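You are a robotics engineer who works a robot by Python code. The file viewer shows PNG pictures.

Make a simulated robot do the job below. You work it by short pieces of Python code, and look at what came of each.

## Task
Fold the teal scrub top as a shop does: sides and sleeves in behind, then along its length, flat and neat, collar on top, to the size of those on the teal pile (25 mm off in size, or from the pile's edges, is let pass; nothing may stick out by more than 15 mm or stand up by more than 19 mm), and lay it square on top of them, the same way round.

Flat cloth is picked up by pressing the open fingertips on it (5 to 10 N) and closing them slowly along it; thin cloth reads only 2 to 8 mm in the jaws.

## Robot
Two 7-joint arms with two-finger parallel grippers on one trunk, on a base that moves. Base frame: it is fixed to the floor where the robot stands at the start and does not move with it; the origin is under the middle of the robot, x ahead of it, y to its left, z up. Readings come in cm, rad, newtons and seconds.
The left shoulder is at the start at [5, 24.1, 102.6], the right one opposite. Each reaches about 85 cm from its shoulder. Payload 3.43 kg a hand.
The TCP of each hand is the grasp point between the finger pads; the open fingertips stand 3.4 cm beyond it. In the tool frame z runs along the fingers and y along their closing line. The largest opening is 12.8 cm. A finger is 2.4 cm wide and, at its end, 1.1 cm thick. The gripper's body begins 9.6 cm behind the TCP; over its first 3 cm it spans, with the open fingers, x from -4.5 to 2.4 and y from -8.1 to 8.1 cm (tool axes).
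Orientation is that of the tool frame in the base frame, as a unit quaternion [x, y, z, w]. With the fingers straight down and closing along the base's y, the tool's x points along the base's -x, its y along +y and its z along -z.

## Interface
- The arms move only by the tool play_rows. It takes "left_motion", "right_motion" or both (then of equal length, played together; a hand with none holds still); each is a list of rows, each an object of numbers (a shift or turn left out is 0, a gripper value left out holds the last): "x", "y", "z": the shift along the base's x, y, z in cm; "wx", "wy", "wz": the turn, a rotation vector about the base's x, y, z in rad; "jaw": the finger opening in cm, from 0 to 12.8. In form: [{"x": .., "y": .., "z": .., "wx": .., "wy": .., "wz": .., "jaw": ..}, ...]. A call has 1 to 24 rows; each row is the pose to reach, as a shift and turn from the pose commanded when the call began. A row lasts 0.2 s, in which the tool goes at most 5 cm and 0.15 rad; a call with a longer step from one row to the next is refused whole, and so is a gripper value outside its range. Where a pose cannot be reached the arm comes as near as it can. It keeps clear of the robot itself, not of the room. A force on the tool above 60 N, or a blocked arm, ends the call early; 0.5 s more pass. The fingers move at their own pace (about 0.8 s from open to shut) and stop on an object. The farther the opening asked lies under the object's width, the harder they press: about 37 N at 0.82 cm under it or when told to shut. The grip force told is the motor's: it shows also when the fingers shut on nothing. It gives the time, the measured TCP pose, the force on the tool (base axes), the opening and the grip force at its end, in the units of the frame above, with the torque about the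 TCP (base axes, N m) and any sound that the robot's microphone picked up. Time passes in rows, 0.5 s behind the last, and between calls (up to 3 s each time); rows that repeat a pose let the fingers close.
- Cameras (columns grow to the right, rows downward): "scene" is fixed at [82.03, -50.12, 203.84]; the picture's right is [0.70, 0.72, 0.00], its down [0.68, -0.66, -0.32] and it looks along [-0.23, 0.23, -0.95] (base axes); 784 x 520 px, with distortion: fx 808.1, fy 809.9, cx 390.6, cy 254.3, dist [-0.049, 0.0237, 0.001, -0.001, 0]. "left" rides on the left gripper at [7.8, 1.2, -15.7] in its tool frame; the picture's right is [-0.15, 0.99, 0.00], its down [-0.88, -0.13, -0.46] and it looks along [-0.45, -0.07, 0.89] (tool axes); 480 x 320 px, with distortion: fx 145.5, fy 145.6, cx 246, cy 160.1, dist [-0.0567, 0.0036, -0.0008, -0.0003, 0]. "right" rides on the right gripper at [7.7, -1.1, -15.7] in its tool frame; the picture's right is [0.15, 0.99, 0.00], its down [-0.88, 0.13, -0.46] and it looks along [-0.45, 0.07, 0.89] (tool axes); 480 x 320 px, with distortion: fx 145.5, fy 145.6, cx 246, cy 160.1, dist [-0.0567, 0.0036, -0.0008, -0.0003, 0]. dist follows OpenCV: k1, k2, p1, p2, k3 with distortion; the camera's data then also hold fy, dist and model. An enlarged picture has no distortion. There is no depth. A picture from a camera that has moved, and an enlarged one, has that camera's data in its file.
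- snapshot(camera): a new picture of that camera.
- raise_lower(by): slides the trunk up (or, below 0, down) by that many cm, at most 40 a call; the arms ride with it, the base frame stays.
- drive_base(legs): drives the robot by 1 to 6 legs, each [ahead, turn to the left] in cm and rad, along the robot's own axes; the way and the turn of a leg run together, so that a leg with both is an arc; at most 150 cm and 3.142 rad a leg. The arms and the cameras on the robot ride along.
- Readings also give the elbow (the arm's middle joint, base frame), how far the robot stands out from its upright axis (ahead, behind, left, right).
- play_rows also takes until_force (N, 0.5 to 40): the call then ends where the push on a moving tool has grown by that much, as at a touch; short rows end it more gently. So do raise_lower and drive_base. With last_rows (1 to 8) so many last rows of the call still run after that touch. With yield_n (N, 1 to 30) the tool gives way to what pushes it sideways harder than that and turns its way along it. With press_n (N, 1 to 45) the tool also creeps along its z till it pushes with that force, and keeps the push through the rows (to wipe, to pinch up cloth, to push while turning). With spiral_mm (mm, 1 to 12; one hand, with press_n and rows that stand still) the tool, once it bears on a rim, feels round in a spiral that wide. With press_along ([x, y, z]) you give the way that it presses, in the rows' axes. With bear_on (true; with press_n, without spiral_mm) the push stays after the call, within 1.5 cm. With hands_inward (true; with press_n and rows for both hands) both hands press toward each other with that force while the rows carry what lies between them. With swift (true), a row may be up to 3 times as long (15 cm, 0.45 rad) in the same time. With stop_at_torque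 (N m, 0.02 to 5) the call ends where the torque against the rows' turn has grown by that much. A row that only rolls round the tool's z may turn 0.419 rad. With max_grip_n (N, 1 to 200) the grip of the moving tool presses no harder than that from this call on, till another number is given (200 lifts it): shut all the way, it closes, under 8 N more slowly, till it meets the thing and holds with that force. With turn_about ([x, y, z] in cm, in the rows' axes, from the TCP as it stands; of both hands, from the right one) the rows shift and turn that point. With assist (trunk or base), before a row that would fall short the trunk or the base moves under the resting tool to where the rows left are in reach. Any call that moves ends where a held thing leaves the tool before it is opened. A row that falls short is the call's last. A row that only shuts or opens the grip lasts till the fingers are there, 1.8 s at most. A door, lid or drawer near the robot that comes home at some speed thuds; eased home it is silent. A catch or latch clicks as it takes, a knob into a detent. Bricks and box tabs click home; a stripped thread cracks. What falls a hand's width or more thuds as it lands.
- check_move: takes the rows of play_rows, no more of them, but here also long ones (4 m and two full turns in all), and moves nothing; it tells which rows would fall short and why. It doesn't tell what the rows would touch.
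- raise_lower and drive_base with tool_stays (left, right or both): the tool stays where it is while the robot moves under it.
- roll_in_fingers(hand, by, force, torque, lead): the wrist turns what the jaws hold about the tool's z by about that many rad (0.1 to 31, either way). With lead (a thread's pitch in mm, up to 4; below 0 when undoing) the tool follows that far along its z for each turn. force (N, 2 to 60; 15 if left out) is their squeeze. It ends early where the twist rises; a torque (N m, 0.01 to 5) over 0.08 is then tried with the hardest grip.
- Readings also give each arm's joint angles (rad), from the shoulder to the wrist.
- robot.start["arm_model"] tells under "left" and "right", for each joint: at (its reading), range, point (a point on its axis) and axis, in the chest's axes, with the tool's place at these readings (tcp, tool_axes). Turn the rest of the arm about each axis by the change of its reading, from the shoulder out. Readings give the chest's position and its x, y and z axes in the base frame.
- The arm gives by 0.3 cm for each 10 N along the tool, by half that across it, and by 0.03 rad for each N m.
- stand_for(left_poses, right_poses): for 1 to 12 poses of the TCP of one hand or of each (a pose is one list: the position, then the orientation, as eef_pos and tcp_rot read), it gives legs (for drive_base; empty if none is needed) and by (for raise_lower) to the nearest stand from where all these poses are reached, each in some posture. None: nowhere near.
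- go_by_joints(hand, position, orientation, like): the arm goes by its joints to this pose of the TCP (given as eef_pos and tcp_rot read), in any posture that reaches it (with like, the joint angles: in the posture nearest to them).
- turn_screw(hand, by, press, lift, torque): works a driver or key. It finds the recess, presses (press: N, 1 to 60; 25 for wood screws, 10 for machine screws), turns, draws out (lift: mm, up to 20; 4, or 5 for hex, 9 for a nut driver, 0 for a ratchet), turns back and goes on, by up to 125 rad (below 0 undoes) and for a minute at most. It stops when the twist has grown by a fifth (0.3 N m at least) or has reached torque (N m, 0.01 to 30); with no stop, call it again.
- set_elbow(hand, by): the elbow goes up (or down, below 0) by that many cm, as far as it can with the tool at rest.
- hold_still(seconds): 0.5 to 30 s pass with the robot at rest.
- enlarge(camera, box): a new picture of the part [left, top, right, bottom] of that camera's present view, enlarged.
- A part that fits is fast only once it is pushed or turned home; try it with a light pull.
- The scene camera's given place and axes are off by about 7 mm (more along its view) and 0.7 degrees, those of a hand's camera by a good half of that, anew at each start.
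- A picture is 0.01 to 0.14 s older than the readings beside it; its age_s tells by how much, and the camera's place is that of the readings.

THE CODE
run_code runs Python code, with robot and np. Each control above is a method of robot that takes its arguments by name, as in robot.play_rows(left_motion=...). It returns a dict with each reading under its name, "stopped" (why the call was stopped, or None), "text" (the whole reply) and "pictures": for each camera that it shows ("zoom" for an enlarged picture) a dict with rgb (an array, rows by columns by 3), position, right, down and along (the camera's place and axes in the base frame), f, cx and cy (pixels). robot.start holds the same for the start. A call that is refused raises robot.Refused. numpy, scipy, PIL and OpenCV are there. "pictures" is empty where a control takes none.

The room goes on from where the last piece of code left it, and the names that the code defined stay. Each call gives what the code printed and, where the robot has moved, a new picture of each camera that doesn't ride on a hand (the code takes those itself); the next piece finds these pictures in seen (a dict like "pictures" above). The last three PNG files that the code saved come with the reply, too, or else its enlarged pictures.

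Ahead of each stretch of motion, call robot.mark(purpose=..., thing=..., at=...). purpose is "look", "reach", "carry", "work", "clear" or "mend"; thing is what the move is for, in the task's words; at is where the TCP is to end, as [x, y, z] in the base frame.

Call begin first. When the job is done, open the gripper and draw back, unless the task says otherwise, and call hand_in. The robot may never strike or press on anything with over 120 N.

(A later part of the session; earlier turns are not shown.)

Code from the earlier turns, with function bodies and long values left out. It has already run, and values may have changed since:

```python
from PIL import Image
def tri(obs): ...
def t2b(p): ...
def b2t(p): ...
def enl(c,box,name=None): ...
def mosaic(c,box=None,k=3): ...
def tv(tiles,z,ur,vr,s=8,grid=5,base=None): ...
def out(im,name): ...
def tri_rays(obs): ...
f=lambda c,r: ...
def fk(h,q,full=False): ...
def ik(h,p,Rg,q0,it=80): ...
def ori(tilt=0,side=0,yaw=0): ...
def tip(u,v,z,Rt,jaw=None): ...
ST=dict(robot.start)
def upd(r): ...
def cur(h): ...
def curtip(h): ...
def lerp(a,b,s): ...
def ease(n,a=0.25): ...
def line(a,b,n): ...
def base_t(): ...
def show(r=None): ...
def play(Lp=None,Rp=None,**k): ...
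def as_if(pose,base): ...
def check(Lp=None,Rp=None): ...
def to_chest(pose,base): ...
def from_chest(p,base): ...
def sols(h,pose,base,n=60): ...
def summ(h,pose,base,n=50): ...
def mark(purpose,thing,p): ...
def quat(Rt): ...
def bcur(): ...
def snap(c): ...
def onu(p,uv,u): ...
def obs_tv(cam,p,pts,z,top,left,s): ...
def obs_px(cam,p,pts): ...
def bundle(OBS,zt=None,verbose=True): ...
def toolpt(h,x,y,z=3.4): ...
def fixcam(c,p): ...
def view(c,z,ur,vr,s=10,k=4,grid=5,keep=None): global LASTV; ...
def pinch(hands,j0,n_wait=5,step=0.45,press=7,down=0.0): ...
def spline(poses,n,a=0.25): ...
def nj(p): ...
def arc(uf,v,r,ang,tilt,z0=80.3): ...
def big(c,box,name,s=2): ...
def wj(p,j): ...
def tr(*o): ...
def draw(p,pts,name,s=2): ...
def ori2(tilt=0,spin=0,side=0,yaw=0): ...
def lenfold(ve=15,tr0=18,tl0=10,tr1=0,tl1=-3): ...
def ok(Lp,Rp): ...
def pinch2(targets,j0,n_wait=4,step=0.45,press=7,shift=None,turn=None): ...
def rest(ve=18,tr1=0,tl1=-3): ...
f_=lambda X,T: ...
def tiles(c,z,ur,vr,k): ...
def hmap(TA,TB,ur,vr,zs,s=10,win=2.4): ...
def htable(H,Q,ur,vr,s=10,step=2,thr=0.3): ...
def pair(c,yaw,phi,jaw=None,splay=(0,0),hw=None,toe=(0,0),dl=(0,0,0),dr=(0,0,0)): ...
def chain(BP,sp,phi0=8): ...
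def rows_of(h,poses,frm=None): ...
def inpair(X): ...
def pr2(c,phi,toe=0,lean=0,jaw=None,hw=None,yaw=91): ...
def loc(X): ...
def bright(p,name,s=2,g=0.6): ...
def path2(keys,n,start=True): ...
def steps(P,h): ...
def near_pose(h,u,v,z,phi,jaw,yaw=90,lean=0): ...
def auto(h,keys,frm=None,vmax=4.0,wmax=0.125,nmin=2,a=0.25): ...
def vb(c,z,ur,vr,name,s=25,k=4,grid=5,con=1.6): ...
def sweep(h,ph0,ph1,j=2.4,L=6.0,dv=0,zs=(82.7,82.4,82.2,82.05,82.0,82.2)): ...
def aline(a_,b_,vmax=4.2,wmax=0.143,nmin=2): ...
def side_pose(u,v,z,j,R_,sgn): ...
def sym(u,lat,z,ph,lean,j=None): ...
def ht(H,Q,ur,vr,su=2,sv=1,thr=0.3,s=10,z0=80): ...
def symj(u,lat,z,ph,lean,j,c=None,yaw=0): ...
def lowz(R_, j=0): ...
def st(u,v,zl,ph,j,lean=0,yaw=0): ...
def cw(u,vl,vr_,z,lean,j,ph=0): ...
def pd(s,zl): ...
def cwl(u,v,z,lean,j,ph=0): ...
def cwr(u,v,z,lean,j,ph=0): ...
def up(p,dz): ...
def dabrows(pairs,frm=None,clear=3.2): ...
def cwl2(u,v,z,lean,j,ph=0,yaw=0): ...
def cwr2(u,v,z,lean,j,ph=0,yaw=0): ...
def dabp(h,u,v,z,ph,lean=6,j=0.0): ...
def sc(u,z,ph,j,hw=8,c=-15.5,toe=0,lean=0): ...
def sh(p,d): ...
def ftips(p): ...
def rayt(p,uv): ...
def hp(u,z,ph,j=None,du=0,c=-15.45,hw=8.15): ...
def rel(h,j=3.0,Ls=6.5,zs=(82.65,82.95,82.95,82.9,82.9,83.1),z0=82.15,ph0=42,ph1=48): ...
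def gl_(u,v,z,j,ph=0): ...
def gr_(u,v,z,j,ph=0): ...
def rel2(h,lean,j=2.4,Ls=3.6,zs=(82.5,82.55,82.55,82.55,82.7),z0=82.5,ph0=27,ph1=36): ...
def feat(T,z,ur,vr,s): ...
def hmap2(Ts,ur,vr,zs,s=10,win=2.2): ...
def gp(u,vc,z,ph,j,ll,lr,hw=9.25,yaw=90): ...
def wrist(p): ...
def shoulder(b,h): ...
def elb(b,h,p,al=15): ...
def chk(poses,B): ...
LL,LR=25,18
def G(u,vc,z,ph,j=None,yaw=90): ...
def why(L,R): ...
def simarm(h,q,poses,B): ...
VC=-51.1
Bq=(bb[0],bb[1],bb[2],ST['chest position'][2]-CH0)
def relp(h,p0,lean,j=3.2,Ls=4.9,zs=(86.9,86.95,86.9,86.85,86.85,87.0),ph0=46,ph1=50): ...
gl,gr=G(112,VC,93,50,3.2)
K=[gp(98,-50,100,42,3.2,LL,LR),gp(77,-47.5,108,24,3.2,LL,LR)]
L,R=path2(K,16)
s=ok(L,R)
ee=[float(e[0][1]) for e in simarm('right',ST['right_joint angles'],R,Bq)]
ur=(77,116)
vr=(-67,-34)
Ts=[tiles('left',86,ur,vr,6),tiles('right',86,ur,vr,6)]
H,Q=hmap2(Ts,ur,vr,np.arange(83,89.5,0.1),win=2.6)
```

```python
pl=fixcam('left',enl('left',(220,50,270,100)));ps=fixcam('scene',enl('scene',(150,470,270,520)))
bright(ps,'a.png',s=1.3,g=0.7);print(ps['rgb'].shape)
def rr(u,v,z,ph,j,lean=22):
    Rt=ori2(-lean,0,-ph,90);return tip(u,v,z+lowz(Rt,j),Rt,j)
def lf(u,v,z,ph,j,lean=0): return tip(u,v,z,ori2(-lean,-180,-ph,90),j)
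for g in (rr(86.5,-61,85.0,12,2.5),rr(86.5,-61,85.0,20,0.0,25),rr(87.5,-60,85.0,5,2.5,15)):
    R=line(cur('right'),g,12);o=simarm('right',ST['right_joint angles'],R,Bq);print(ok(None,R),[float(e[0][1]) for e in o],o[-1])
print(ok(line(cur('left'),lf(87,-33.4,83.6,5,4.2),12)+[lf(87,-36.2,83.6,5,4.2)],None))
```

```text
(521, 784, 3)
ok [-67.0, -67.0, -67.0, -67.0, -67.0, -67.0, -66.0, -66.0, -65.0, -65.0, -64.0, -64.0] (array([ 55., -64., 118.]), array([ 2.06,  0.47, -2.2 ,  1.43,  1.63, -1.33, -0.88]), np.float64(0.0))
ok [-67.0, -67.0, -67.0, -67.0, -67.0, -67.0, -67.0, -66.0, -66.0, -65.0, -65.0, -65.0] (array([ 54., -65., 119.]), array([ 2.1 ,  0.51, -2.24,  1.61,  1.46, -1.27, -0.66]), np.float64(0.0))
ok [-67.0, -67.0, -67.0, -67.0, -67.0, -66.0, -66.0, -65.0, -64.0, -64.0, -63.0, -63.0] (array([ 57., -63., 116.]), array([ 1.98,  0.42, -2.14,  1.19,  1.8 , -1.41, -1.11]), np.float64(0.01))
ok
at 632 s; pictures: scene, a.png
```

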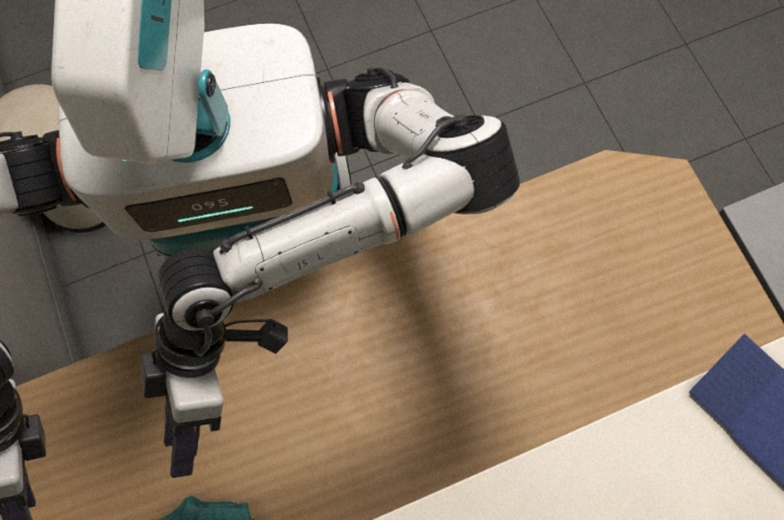

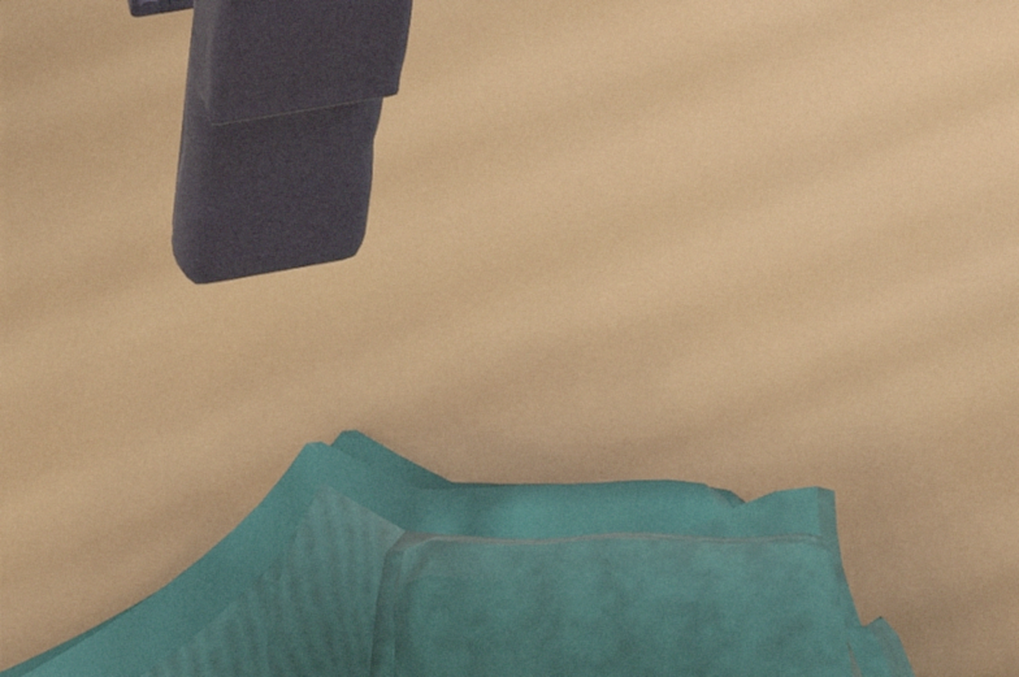

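```python
for a,b in (((833,490),(143,303)),((835,542),(228,322)),((881,617),(258,262))):
    tr((ps,np.array(a)/1.3),(pl,np.array(b)/2.2))
```

```text
[ 82.45 -36.24  83.97] [array([-2. , -0.5]), array([ 0.1, -1.3])]
[ 83.4  -36.25  85.81] [array([-5.2, -0.7]), array([ 0.3, -3.4])]
[ 84.7  -36.16  84.13] [array([-2.4, -0.4]), array([ 0.1, -1.6])]
at 632 s; pictures: none, as the robot has not moved
```

```python
mark('work','left edge of the teal scrub top',(86.7,-36.2,87))
gr=rr(87.5,-61.5,84.95,6,2.5,15);gl=lf(87,-33.2,83.65,5,4.2)
L=spline([cur('left'),up(gl,6),gl],14);R=spline([cur('right'),up(gr,5),gr],14)
L+=[gl]+line(gl,lf(87,-36.2,83.65,5,4.2),7);R+=[gr]*8
s=ok(L,R);print(len(L),steps(L,'left'),steps(R,'right'),s)
ee=[float(e[0][1]) for e in simarm('right',ST['right_joint angles'],R,Bq)];print(min(ee))
if s=='ok' and min(ee)>=-68:
    r=play(L,R);show(r)
    vb('left',85,(76,104),(-50,-30),'a.png',s=30,k=5,grid=2)
    bright(enl('left',(130,70,370,210)),'b.png',s=2.2,g=0.7)
    bright(enl('right',(120,70,380,220)),'c.png',s=2.2,g=0.7)
```

```text
22 (np.float64(4.67), np.float64(0.131)) (np.float64(4.74), np.float64(0.079)) ok
-67.0
stopped: None
left tip [ 87.07 -36.2   83.69] dir [ 0.09 -0.   -1.  ] jaw 4.05 grip 0.0 F [0.9 0.  0.9] elb [ 71. -10. 115.] q [ 1.89 -0.09 -2.    0.98  2.01 -1.36 -0.39]
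right tip [ 87.5  -61.44  85.57] dir [ 0.09 -0.26 -0.96] jaw 2.5 grip 0.0 F [-1.1  0.   2.7] elb [ 57. -64. 116.] q [ 1.98  0.46 -2.13  1.21  1.77 -1.4  -1.13]
base [ 33.3  -21.81 -12.03] chest z 105.76 t 637.1
at 637 s; pictures: scene, a.png, b.png, c.png
```

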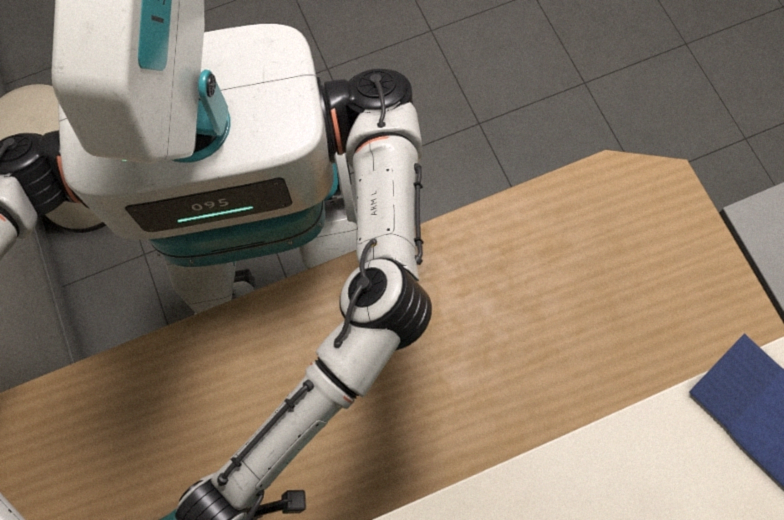

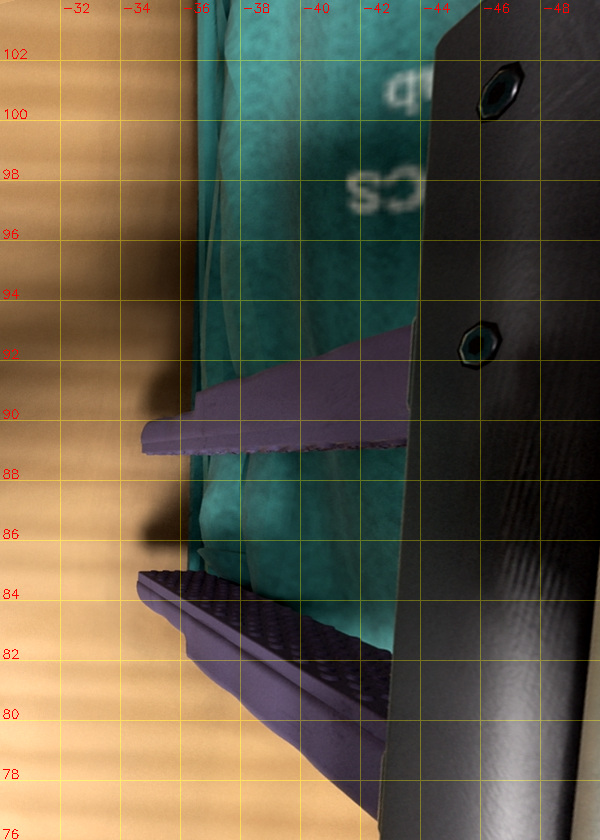

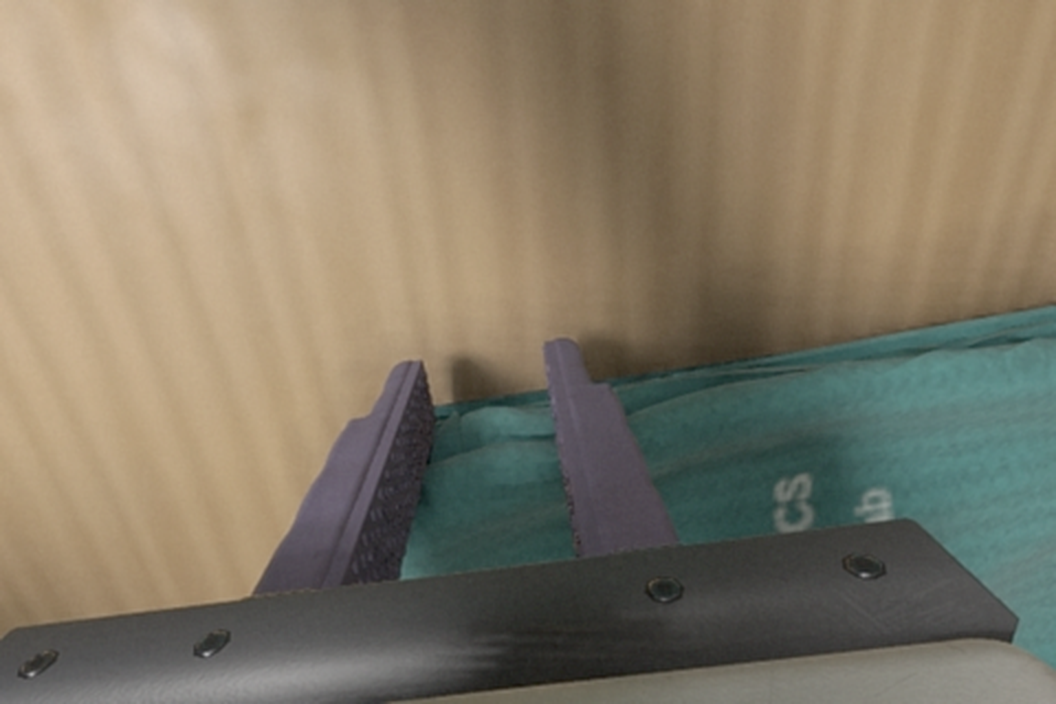

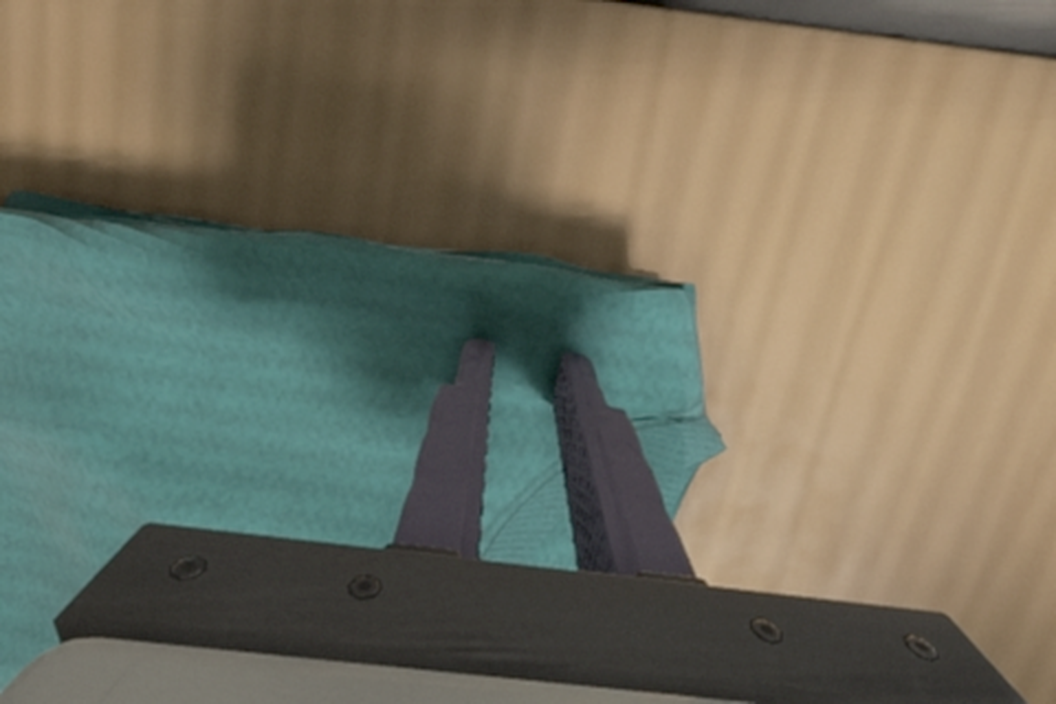

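```python
def dy(h,u,v,z,ph,yaw,j=0.0):
    Rt=ori2(0,-180 if h=='left' else 0,-ph,90+yaw);c=np.cos(np.radians(ph))*(j/2+1.1)
    return tip(u+c*np.cos(np.radians(yaw)),v+c*np.sin(np.radians(yaw)),z+lowz(Rt,j),Rt,j)
mark('work','teal scrub top',(109,-39,88))
a,b=cur('left'),cur('right')
d1=(dy('left',95.5,-48.5,85.0,28,-20),dy('right',104,-62.8,85.0,36,-12))
d2=(dy('left',110.6,-39.6,84.8,47,-25),dy('right',111.0,-62.8,84.8,48,-14))
a1=sh(a,(0,1.3,0.3));a2=up(lerp(a1,d1[0],0.12),6)
b1=up(b,2);b2=up(lerp(b1,d1[1],0.15),2.5)
L=spline([a,a1,a2,up(d1[0],4.0)],12);R=spline([b,b1,b2,up(d1[1],4.0)],12)
for dz in (1.3,0,0,1.6,4.0): L.append(up(d1[0],dz));R.append(up(d1[1],dz))
L2,R2=dabrows([d2],frm=(L[-1],R[-1]),clear=4.0)
print(len(L),len(L2),steps(L,'left'),steps(R,'right'),ok(L,R),ok([L[-1]]+L2,[R[-1]]+R2))
ee=[float(e[0][1]) for e in simarm('right',ST['right_joint angles'],R+R2,Bq)];print(min(ee))
```

```text
17 10 (np.float64(4.63), np.float64(0.156)) (np.float64(4.45), np.float64(0.167)) l:row 10, 11, 12, 13, 14, 15, 16, 17 (row 10: the arm would meet the robot's  l:row 1, 2 (row 1: the arm would meet the robot's body; short by 6.8
-64.0
at 637 s; pictures: scene
```

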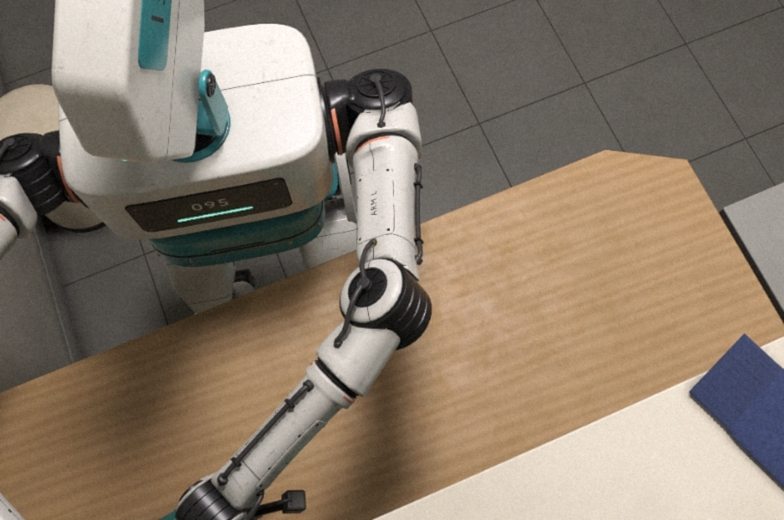

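```python
d1=(dy('left',110.6,-39.6,84.8,47,-25),dy('right',95.5,-50,85.0,24,-5))
d2=dy('right',111.0,-62.8,84.8,48,-14)
a1=sh(a,(0,1.3,0.3));a2=up(lerp(a1,d1[0],0.22),5.5)
b1=up(b,2);b2=up(lerp(b1,d1[1],0.3),2.5)
L=spline([a,a1,a2,up(lerp(a1,d1[0],0.62),5.5),up(d1[0],4.0)],16);R=spline([b,b1,b2,up(lerp(b1,d1[1],0.7),3.6),up(d1[1],4.0)],16)
for dz in (1.3,0,0,1.6,4.0): L.append(up(d1[0],dz));R.append(up(d1[1],dz))
R2=aline(R[-1],up(d2,4.0))+[up(d2,dz) for dz in (1.3,0,0,1.6,4.0)]
L2=line(L[-1],gp(100,-47.5,99,42,3.2,LL,LR)[0],len(R2))
s1,s2=ok(L,R),ok([L[-1]]+L2,[R[-1]]+R2)
print(len(L),len(L2),steps(L,'left'),steps(R,'right'),s1,s2)
ee=[float(e[0][1]) for e in simarm('right',ST['right_joint angles'],R+R2,Bq)];print(min(ee))
if s1=='ok' and s2=='ok' and min(ee)>=-68 and max(steps(L,'left')[1],steps(R,'right')[1])<0.149:
    r=play(L,R);print(r['stopped']);r=play(L2,R2);show(r)
    mark('clear','teal scrub top',(74,-55,111))
    gl,gr=gp(75,-46,108,24,3.2,LL,LR+6)
    L=line(cur('left'),gl,16);R=spline([cur('right'),gp(97,-50,100,42,3.2,LL,LR)[1],gr],16)
    s=ok(L,R);ee=[float(e[0][1]) for e in simarm('right',ST['right_joint angles'],R,Bq)];print(s,min(ee),steps(R,'right'))
    if s=='ok' and min(ee)>=-68:
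        r=play(L,R);show(r)
        vb('left',86,(74,118),(-70,-32),'a.png',s=22,k=5,grid=2)
        vb('right',86,(74,118),(-70,-32),'b.png',s=22,k=5,grid=2)
```

```text
21 11 (np.float64(3.24), np.float64(0.12)) (np.float64(2.7), np.float64(0.058)) ok ok
-64.0
None
stopped: None
left tip [100.03 -38.26  99.04] dir [ 0.61 -0.42 -0.67] jaw 3.19 grip 0.0 F [ 1.8 -1.2 -1.6] elb [ 70.  -0. 122.] q [ 2.15  0.19 -2.09  1.35  1.6  -0.72 -0.25]
right tip [111.71 -62.94  89.66] dir [ 0.72 -0.18 -0.67] jaw 0.0 grip 29.2 F [-1.2 -1.1  0. ] elb [ 62. -57. 109.] q [ 1.7   0.22 -1.96  0.51  1.62 -0.72 -1.12]
base [ 33.3  -21.81 -12.03] chest z 105.69 t 644.7
ok -65.0 (np.float64(3.93), np.float64(0.059))
stopped: None
left tip [ 75.03 -36.71 108.01] dir [ 0.37 -0.42 -0.83] jaw 3.19 grip 0.0 F [ 1.2  0.6 -1.7] elb [ 63.   5. 130.] q [ 2.51  0.31 -1.79  1.76  2.05 -1.09 -0.01]
right tip [ 75.02 -55.27 107.97] dir [ 0.38 -0.41 -0.83] jaw 3.23 grip 0.0 F [ 0.2 -0.7  0.2] elb [ 43. -65. 128.] q [ 2.65  0.61 -2.06  1.84  1.84 -1.62 -0.7 ]
base [ 33.3  -21.81 -12.03] chest z 105.76 t 648.4
at 648 s; pictures: scene, a.png, b.png
```

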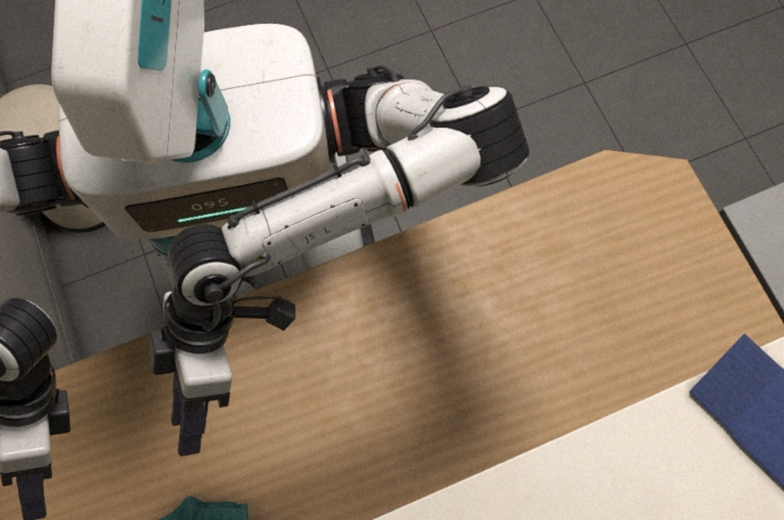

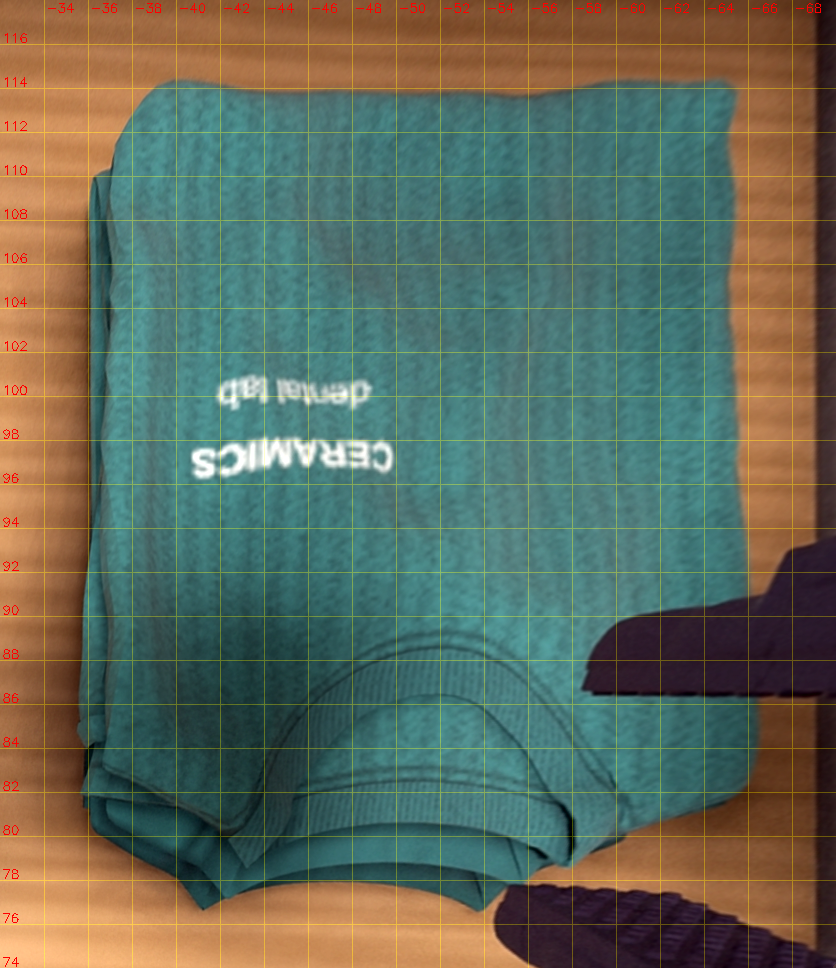

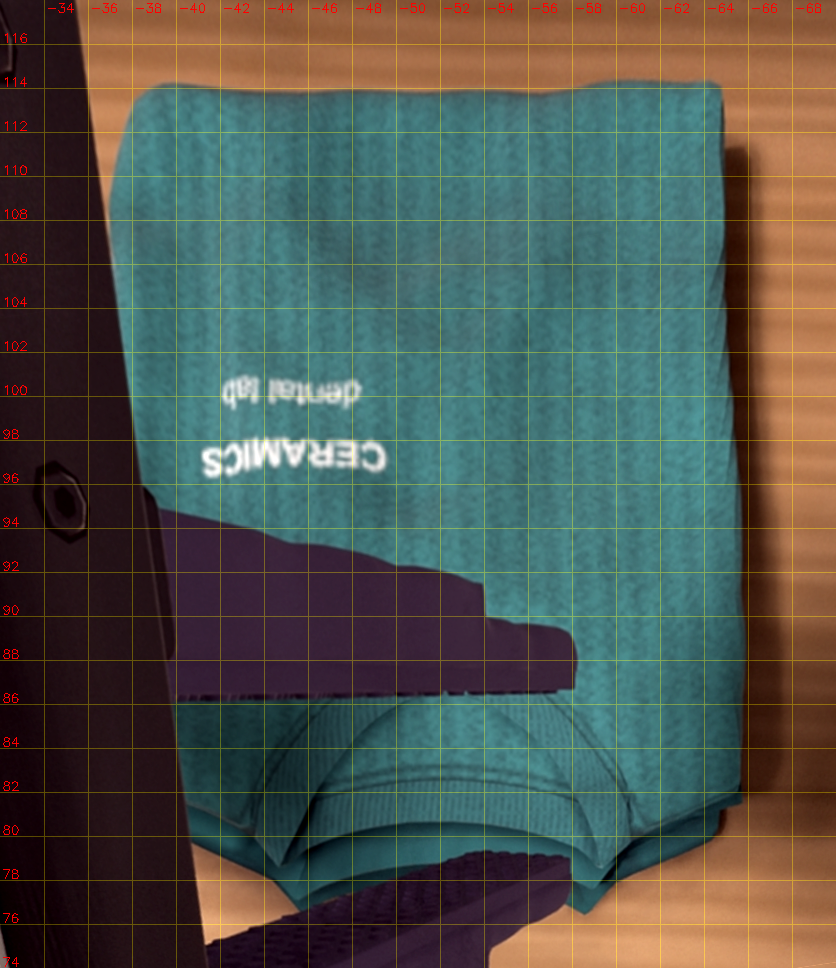

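```python
ur=(77,116);vr=(-67,-34)
Ts=[tiles('left',86,ur,vr,6),tiles('right',86,ur,vr,6)]
H,Q=hmap2(Ts,ur,vr,np.arange(83,89.5,0.1),win=2.6);ht(H,Q,ur,vr,su=1.5,thr=0.25,z0=83.7)
pl=fixcam('left',enl('left',(222,56,272,106)));ps=fixcam('scene',enl('scene',(150,470,270,520)))
bright(ps,'a.png',s=1.3,g=0.7);bright(pl,'b.png',s=2.2,g=0.7)
vb('scene',84.2,(76,88),(-48,-33),'c.png',s=60,k=6,grid=1,con=1.5)
```

```text
-34.5 -35.5 -36.5 -37.5 -38.5 -39.5 -40.5 -41.5 -42.5 -43.5 -44.5 -45.5 -46.5 -47.5 -48.5 -49.5 -50.5 -51.5 -52.5 -53.5 -54.5 -55.5 -56.5 -57.5 -58.5 -59.5 -60.5 -61.5 -62.5 -63.5 -64.5 -65.5 -66.5
  115     .     .     .     .     .     .     .     .     .     .     .     .     .     .     .     .     .     .     .     .     .     .     .     .     .     .     .     .     .     .     .     .     .
  114     .     .     .     .     .     .   2.8   2.8   2.9   2.9   2.9     .   2.1   2.0   1.9   1.8   1.8   1.8   1.8   1.9   2.0   2.2   2.3   2.4   2.4   2.4   2.5   2.6   2.7   2.8   2.9     .     .
  112     .     .     .   2.8   2.8   2.8   2.6   2.6   2.7   2.8   2.9   2.8   2.1   2.0   1.8   1.7   1.6   1.6   1.6   1.7   2.0   2.2   2.3   2.3   2.3   2.3   2.3   2.4   2.5   2.7   2.7   2.7     .
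  110     .     .     .   2.7   2.7   2.3   2.3   2.4   2.4   2.6   2.7   2.7   2.5   1.7   1.6   1.4   1.4   1.3   1.3   1.4   1.5   2.2   2.2   2.2   2.1   2.0   2.0   2.0   2.1   2.5   2.7   2.7     .
  109     .     .     .   2.3   2.2   2.1   2.1   2.1   2.2   2.5   2.6   2.6   2.1   1.8   1.6   1.5   1.4   1.3   1.3   1.4   1.5   2.2   2.2   2.1   1.9   1.9   1.9   2.0   2.1   2.5   2.7   2.7     .
  108     .     .     .     .   2.2   2.2   2.1   2.1   2.2   2.6   2.6   2.6   2.5   2.0   1.7   1.6   1.5   1.5   1.5   1.6   2.3   2.3   2.4   2.2   2.0   1.9   1.9   1.9   2.0   2.7   2.7   2.8     .
  106     .     .     .   2.9   2.8   2.3   2.2   2.2   2.4   2.6   2.6   2.6   2.6   2.6   2.1   1.9   1.8     .   2.2   2.3   2.4   2.5   2.6   2.4   2.0   1.9   1.9   1.9   2.0   2.8   2.8  -0.7     .
  104     .     .   3.0   3.0   2.9   2.2   2.2   2.2   2.4   2.5   2.5   2.5   2.6   2.7   2.7   2.6   2.4   2.4   2.4   2.4   2.6   2.7   2.6   2.1   1.9   1.9   1.9   1.9   2.9   2.9   2.9     .     .
  103     .     .     .   3.0   2.9   2.2   2.1   2.1   2.4   2.5   2.5   2.5   2.6   2.7   2.7   2.7   2.6   2.5   2.5   2.6   2.7   2.7   2.0   2.0   1.9   1.8   1.8   1.9   2.9   2.9   3.0     .     .
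  102     .     .     .   3.0   2.8   2.2   2.0   2.0   2.0   2.5   2.5   2.5   2.6   2.7   2.8   2.8   2.8   2.7   2.7   2.8   2.8   2.0   2.0   1.9   1.8   1.8   1.8   1.9   2.8   2.9   2.9   2.9     .
  100     .     .     .   2.8   2.7   2.0   1.9   1.9   2.0   2.6   2.6   2.6   2.6   2.7   2.8   2.8   2.8   2.7   2.8   2.8   2.7   2.0   1.9   1.8   1.8   1.8   1.8   1.9   2.5   2.8   2.9   2.8     .
   98     .     .     .   2.0   1.9   1.9   1.9   1.9   2.0   2.7   2.8   2.8   2.7   2.7   2.8   2.7   2.7   2.7   2.7   2.7   2.6   2.1   1.9   1.9   1.8   1.8   1.9   1.9   2.4   2.6   2.7   2.7     .
   97     .     .     .     .   1.9   1.9   1.8   1.8   1.9   2.8   2.9   2.9   2.9   2.9   2.7   2.5   2.5   2.5   2.6   2.6   2.6   2.2   2.1   2.0   1.9   1.9   1.9   2.0   2.1   2.5   2.6   2.6     .
   96     .     .     .     .     .   1.9   1.8   1.8   3.9   3.9   2.8   2.9   3.0   3.0   3.0   2.6   2.5   2.5   2.7   2.7   2.7   2.5   2.2   2.2   2.2   2.1   2.1   2.1   2.1   2.1   2.6   2.6     .
   94     .     .     .     .     .     .     .     .     .   3.8   5.7   5.4   3.0   3.1   3.1   3.1   3.0   3.0   3.0   2.9   2.8   2.6   2.5   2.5   2.5   2.4   2.3   2.2   2.1   2.1   2.6   2.7     .
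   92     .     .     .     .     .     .     .     .     .     .     .     .     .     .   3.2   3.2     .   3.2   3.2   3.1   2.9   2.7   2.6   2.6   2.6   2.5   2.4   2.2   2.2   2.2   2.8   2.8     .
   91     .     .     .     .     .     .     .     .     .     .     .     .     .     .     .     .     .     .     .     .   2.9   2.9   2.8   2.8   2.7   2.6   2.4   2.3   2.2   2.5     .     .     .
   90     .     .     .     .     .     .     .     .     .     .     .     .     .     .     .     .     .     .     .     .   3.1   2.9   2.9   2.8     .     .     .     .     .     .     .     .     .
   88     .     .     .     .     .     .     .     .     .     .     .     .     .     .     .     .     .     .     .     .     .     .     .     .     .     .     .     .     .     .     .     .     .
   86     .     .     .     .     .     .     .     .     .     .     .   1.6   1.6   1.4   1.3   1.2   1.1     .     .     .     .   1.6     .   1.7   1.7     .     .     .     .     .     .     .     .
   85     .     .     .     .     .     .   2.7   2.6   2.4   2.4     .   1.7   4.7   1.1   1.1   1.1   1.0   1.1   1.1   1.2   1.2   1.3   1.3   1.6   1.6   1.6   2.2   2.4   2.6   3.1   3.3   3.3     .
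   84     .     .     .     .     .   2.9   2.9   2.8   2.4   2.4     .     .   1.1   1.1   1.0   1.0   1.0   1.0   1.0   0.8  -0.3   0.6   0.5   0.3   1.5   1.5   2.2   2.3   2.5   2.7   3.1   3.2     .
   82     .     .     .     .     .   1.5   1.5   1.5   2.4   2.4     .     .   1.1   1.0   1.0   1.0   1.0   0.8   0.7   0.6   0.4   0.5   0.5   0.4   1.5   1.5   2.1   2.1   2.4   2.6   2.6   2.5     .
   80     .     .     .     .     .   1.5   1.4   1.3     .     .     .   0.4   0.5   0.6   0.7   0.7   0.8   0.8   0.6   0.1  -0.0   0.1   0.2   0.2   0.2   1.6   1.8   1.9   1.9   2.4   2.5     .     .
   79     .     .     .     .     .     .     .     .     .     .     .     .     .  -0.7  -0.7  -0.7  -0.7   2.0   1.2   0.7   0.3   0.1   0.2   0.2   0.3     .     .     .     .     .     .     .     .
   78     .     .     .     .     .     .     .     .     .     .     .     .     .     .  -0.7  -0.7   5.5   4.3     .     .     .     .     .     .     .     .     .     .     .     .     .     .     .
at 648 s; pictures: a.png, b.png, c.png
```

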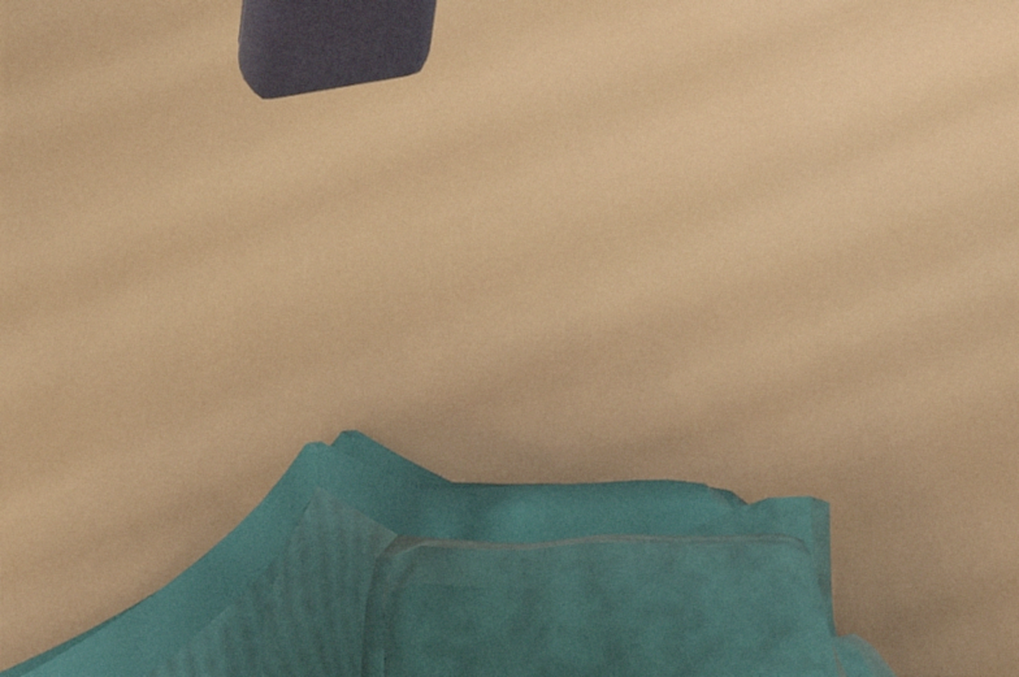

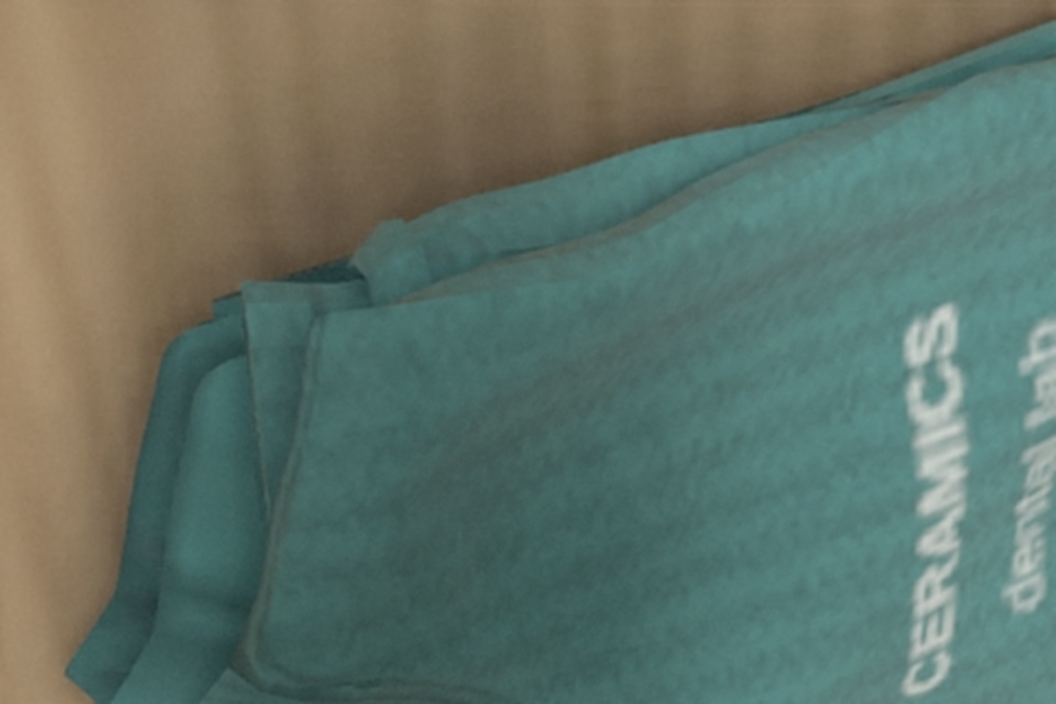

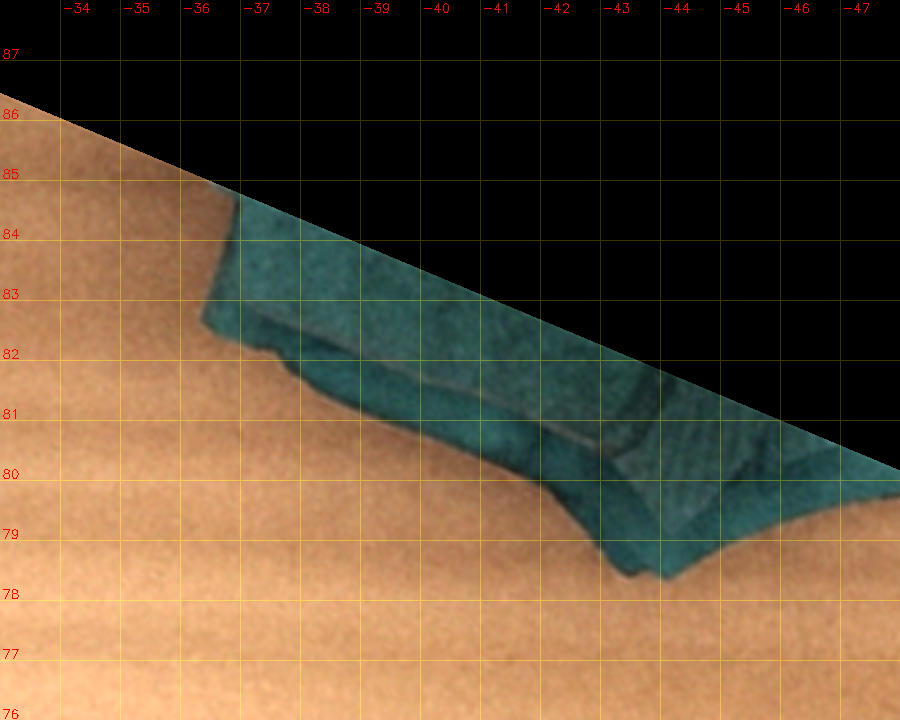

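```python
mark('clear','teal scrub top',(73.7,-54,110.8))
r=upd(robot.play_rows(left_motion=[dict(jaw=12)]*2,right_motion=[dict(jaw=12)]*2));show(r)
ur=(77,100);vr=(-67,-34)
Ts=[tiles('left',86,ur,vr,6),tiles('right',86,ur,vr,6)]
H,Q=hmap2(Ts,ur,vr,np.arange(83,89.5,0.1),win=2.6);ht(H,Q,ur,vr,su=1.0,thr=0.25,z0=83.7)
vb('left',86,(74,118),(-70,-32),'a.png',s=22,k=5,grid=2)
vb('right',86,(74,118),(-70,-32),'b.png',s=22,k=5,grid=2)
```

```text
stopped: None
left tip [ 75.04 -36.7  108.01] dir [ 0.37 -0.42 -0.83] jaw 11.97 grip 0.0 F [ 1.2  0.6 -1.7] elb [ 63.   5. 130.] q [ 2.51  0.31 -1.79  1.76  2.05 -1.09 -0.01]
right tip [ 75.02 -55.25 107.96] dir [ 0.37 -0.41 -0.84] jaw 12.0 grip 0.1 F [-1.2 -1.3 -1.1] elb [ 43. -65. 128.] q [ 2.64  0.61 -2.06  1.84  1.84 -1.62 -0.7 ]
base [ 33.3  -21.81 -12.03] chest z 105.76 t 650.1
      -34.5 -35.5 -36.5 -37.5 -38.5 -39.5 -40.5 -41.5 -42.5 -43.5 -44.5 -45.5 -46.5 -47.5 -48.5 -49.5 -50.5 -51.5 -52.5 -53.5 -54.5 -55.5 -56.5 -57.5 -58.5 -59.5 -60.5 -61.5 -62.5 -63.5 -64.5 -65.5 -66.5
   99     .     .     .   2.0   2.0   1.9   1.9   1.9   2.2   2.7   2.8   2.7   2.7   2.6   2.7   2.7     .     .     .     .     .     .     .   1.9   1.8   1.8   1.9   1.9   2.5   2.7   2.8   2.8     .
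   98     .     .     .   2.0   1.9   1.9   1.9   1.8   1.9   2.8   2.8   2.8   2.8   2.8   2.8   2.7   2.5   2.5     .     .     .     .     .   1.9   1.9   1.9   1.9   2.0   2.2   2.6   2.7   2.7     .
   97     .     .     .   1.9   1.9   1.9   1.8   1.8   1.9   2.9   2.9   2.9   2.9   2.9   2.8   2.6   2.5   2.5   2.6   2.7     .     .   2.1   2.1   2.0   1.9   1.9   2.0   2.1   2.5   2.6   2.6     .
   96     .     .     .   2.0   1.9   1.9   1.8   1.8   2.0   3.9   2.8   2.9   3.0   3.0   3.0   2.6   2.5   2.5   2.7   2.8   2.7   2.5   2.2   2.2   2.1   2.1   2.0   2.1   2.1   2.5   2.6   2.6     .
   95     .     .     .   2.0   1.9   1.9   1.8   1.8   1.9   2.2   2.6   2.8   3.0   3.1   3.1   3.1   2.6   2.6   2.9   2.9   2.8   2.6   2.4   2.3   2.3   2.2   2.2   2.1   2.1   2.1   2.6   2.6     .
   94     .     .     .   2.1   2.0   1.9   1.8   1.8   1.9   2.1   2.5   2.7   3.0   3.1   3.2   3.2   3.1   3.1   3.1   3.0   2.9   2.6   2.5   2.5   2.5   2.4   2.2   2.2   2.1   2.1   2.7   2.7     .
   93     .     .     .     .   2.0   1.9   1.8   1.8   1.8   1.9   2.1   2.6   3.0   3.1   3.2   3.2   3.2   3.2   3.2   3.1   3.0   2.7   2.6   2.6   2.6   2.5   2.3   2.2   2.2   2.2   2.7   2.8     .
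   92     .     .     .     .   2.0   1.9   1.8   1.8   1.8   1.8   2.0   2.3   2.9   3.0   3.1   3.2   3.2   3.3   3.3   3.2   3.1   2.9   2.7   2.7   2.6   2.5   2.4   2.2   2.2   2.5   2.7     .     .
   91     .     .     .     .   2.0   1.9   1.8   1.8   1.8   1.8   1.9   2.0   2.5   2.8   2.9   3.1   3.2   3.2   3.2   3.2   3.1   3.0   2.9   2.8   2.7   2.6   2.4   2.3   2.3   2.5     .     .     .
   90     .     .     .     .   2.0   2.0   1.9   1.8   1.8   1.8   1.8   1.9   2.1   2.3   2.4   2.4   2.5   3.1   3.1   3.1   3.1   3.0   2.9   2.8   2.7   2.5   2.4   2.3   2.4   2.6     .   3.1     .
   89     .     .     .     .     .   2.0   1.9   1.8   1.8   1.8   1.8   1.8   1.9   1.9   1.9   2.1   2.2   2.3   2.3   2.3   2.3   3.0   2.9   2.8   2.6   2.4   2.3   2.3   2.4   2.7   3.1   3.2     .
   88     .     .     .     .     .   2.1   1.9   1.9   1.8   1.8   1.8   1.8   1.7   1.7   1.8   1.9   2.0   2.1   2.2   2.2   2.3   2.2   2.2   2.4   2.4   2.3   2.3   2.3   2.5   2.9   3.1   3.2     .
   87     .     .     .     .     .   2.3   2.1   1.9   1.9   1.8   1.8   1.7   1.7   1.6   1.6   1.6   1.7   1.7   1.9   2.0   2.1   2.1   2.1   2.0   2.2   2.3   2.3   2.4   2.7   3.0   3.2   3.3     .
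   86     .     .     .     .     .   2.5   2.6   2.0   1.9   1.9   1.8   1.7   1.6   1.6   1.4   1.3   1.3   1.3   1.4   1.7   1.7   1.6   1.9   1.9   1.8   2.2   2.3   2.6   2.8   3.1   3.3   3.3     .
   85     .     .     .     .     .   2.6   2.6   2.6   2.4   2.2   1.8   1.7   1.6   1.1   1.2   1.2   1.1   1.1   1.2   1.3   1.5   1.4   1.3   1.7   1.7   2.2   2.3   2.5   2.8   3.1   3.3   3.3     .
   84     .     .     .     .     .   2.8   2.8   2.6   2.5   2.4     .     .   1.2   1.1   1.1   1.1   1.0   1.1   1.1  -0.3  -0.3  -0.1   1.2   1.2   1.5   1.6   2.2   2.4   2.7   3.0   3.2   3.3     .
   83     .     .     .     .     .   2.9   2.9   2.8   2.4   2.4     .     .   1.2   1.1   1.1   1.1   1.0   1.0   0.9   0.7   0.6   0.6   0.5   0.4   1.5   1.5   1.6   2.2   2.6   2.7   3.1   3.2     .
   82     .     .     .     .     .   1.5   1.5   1.5   2.4   2.4   2.3   1.2   1.2   1.1   1.1   1.1   1.1   0.9   0.7   0.6   0.4   0.5   0.5   0.4   1.5   1.6   2.0   2.0   2.4   2.6   2.7   2.4     .
   81     .     .     .     .     .   1.5   1.4   1.4     .     .     .     .   0.8   0.8   0.8   0.8   0.9   0.8   0.6  -0.2  -0.0   0.2   0.2   0.2   0.2   1.6   1.9   1.9   2.3   2.5   2.5   2.5     .
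   80     .     .     .     .     .     .   1.4     .     .   0.8     .   0.4   0.5   0.7   0.7   0.7   0.7   0.2  -0.5  -0.7  -0.7  -0.1   0.2   0.2   0.2     .   1.8   1.9   1.9   2.5     .     .     .
   79     .     .     .     .     .     .     .     .     .   0.7   0.7     .     .  -0.7  -0.7  -0.7  -0.7  -0.3  -0.6  -0.7  -0.7  -0.7  -0.7   0.3   0.3     .     .     .     .     .     .     .     .
   78     .     .     .     .     .     .     .     .     .   0.8     .     .     .  -0.7  -0.7  -0.7  -0.7   1.0   0.2  -0.6  -0.7  -0.7  -0.7     .     .     .     .     .     .     .     .     .     .
at 650 s; pictures: scene, a.png, b.png
```

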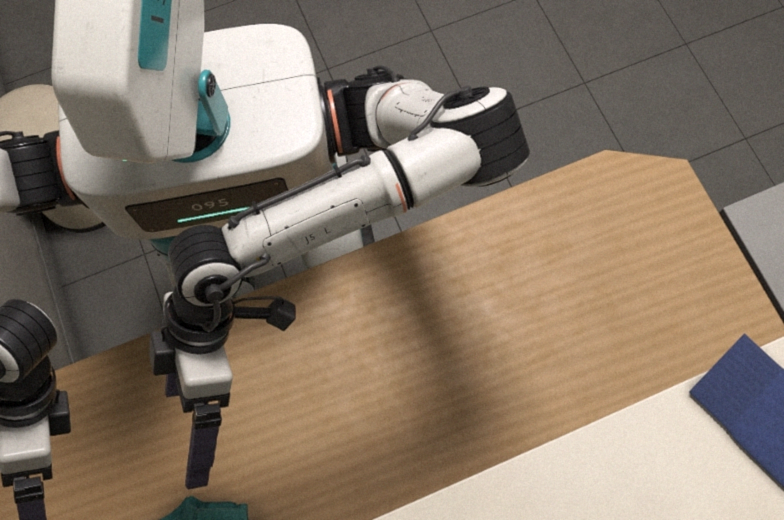

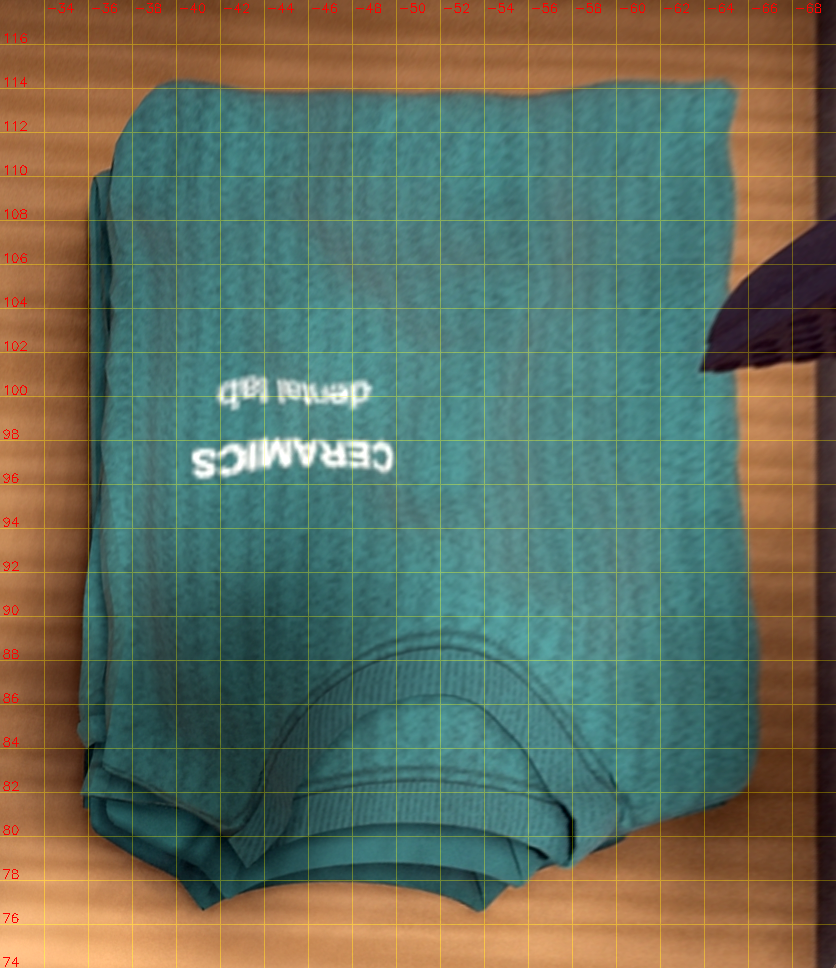

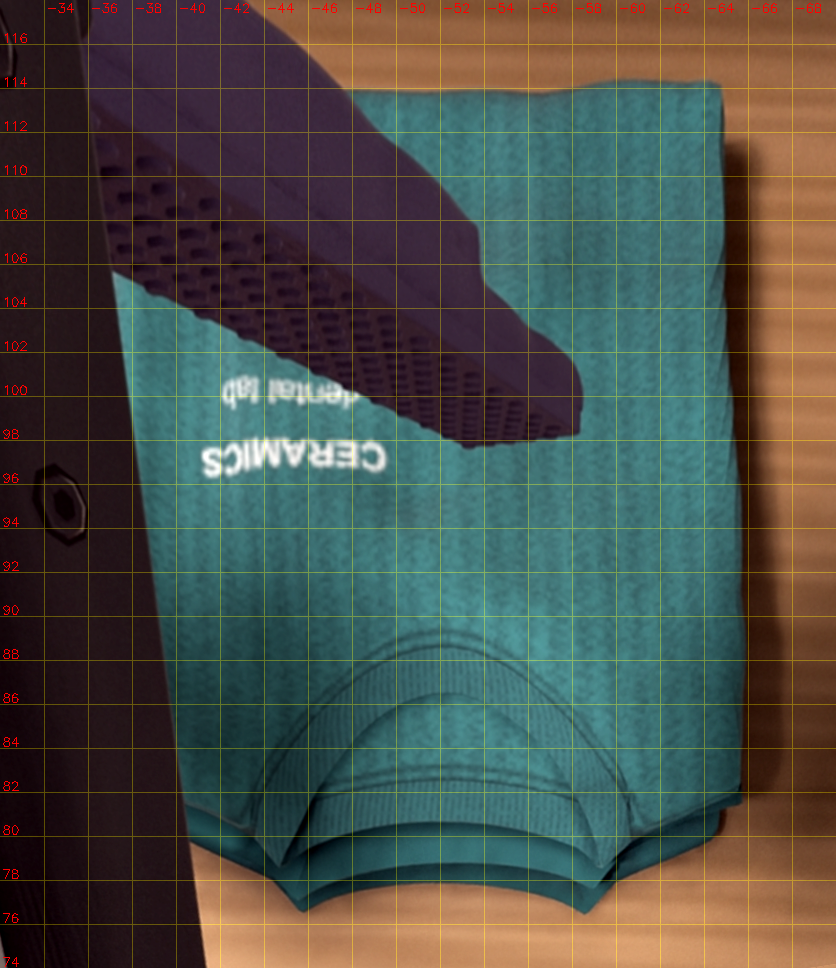

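```python
a=np.asarray(robot.start['pictures']['scene']['rgb']);b=np.asarray(snap('scene')['rgb'])
Image.fromarray(np.vstack([a,b])).save('a.png')
bright(snap('left'),'b.png',g=0.75);bright(snap('right'),'c.png',g=0.75)
```

```text
at 650 s; pictures: a.png, b.png, c.png
```

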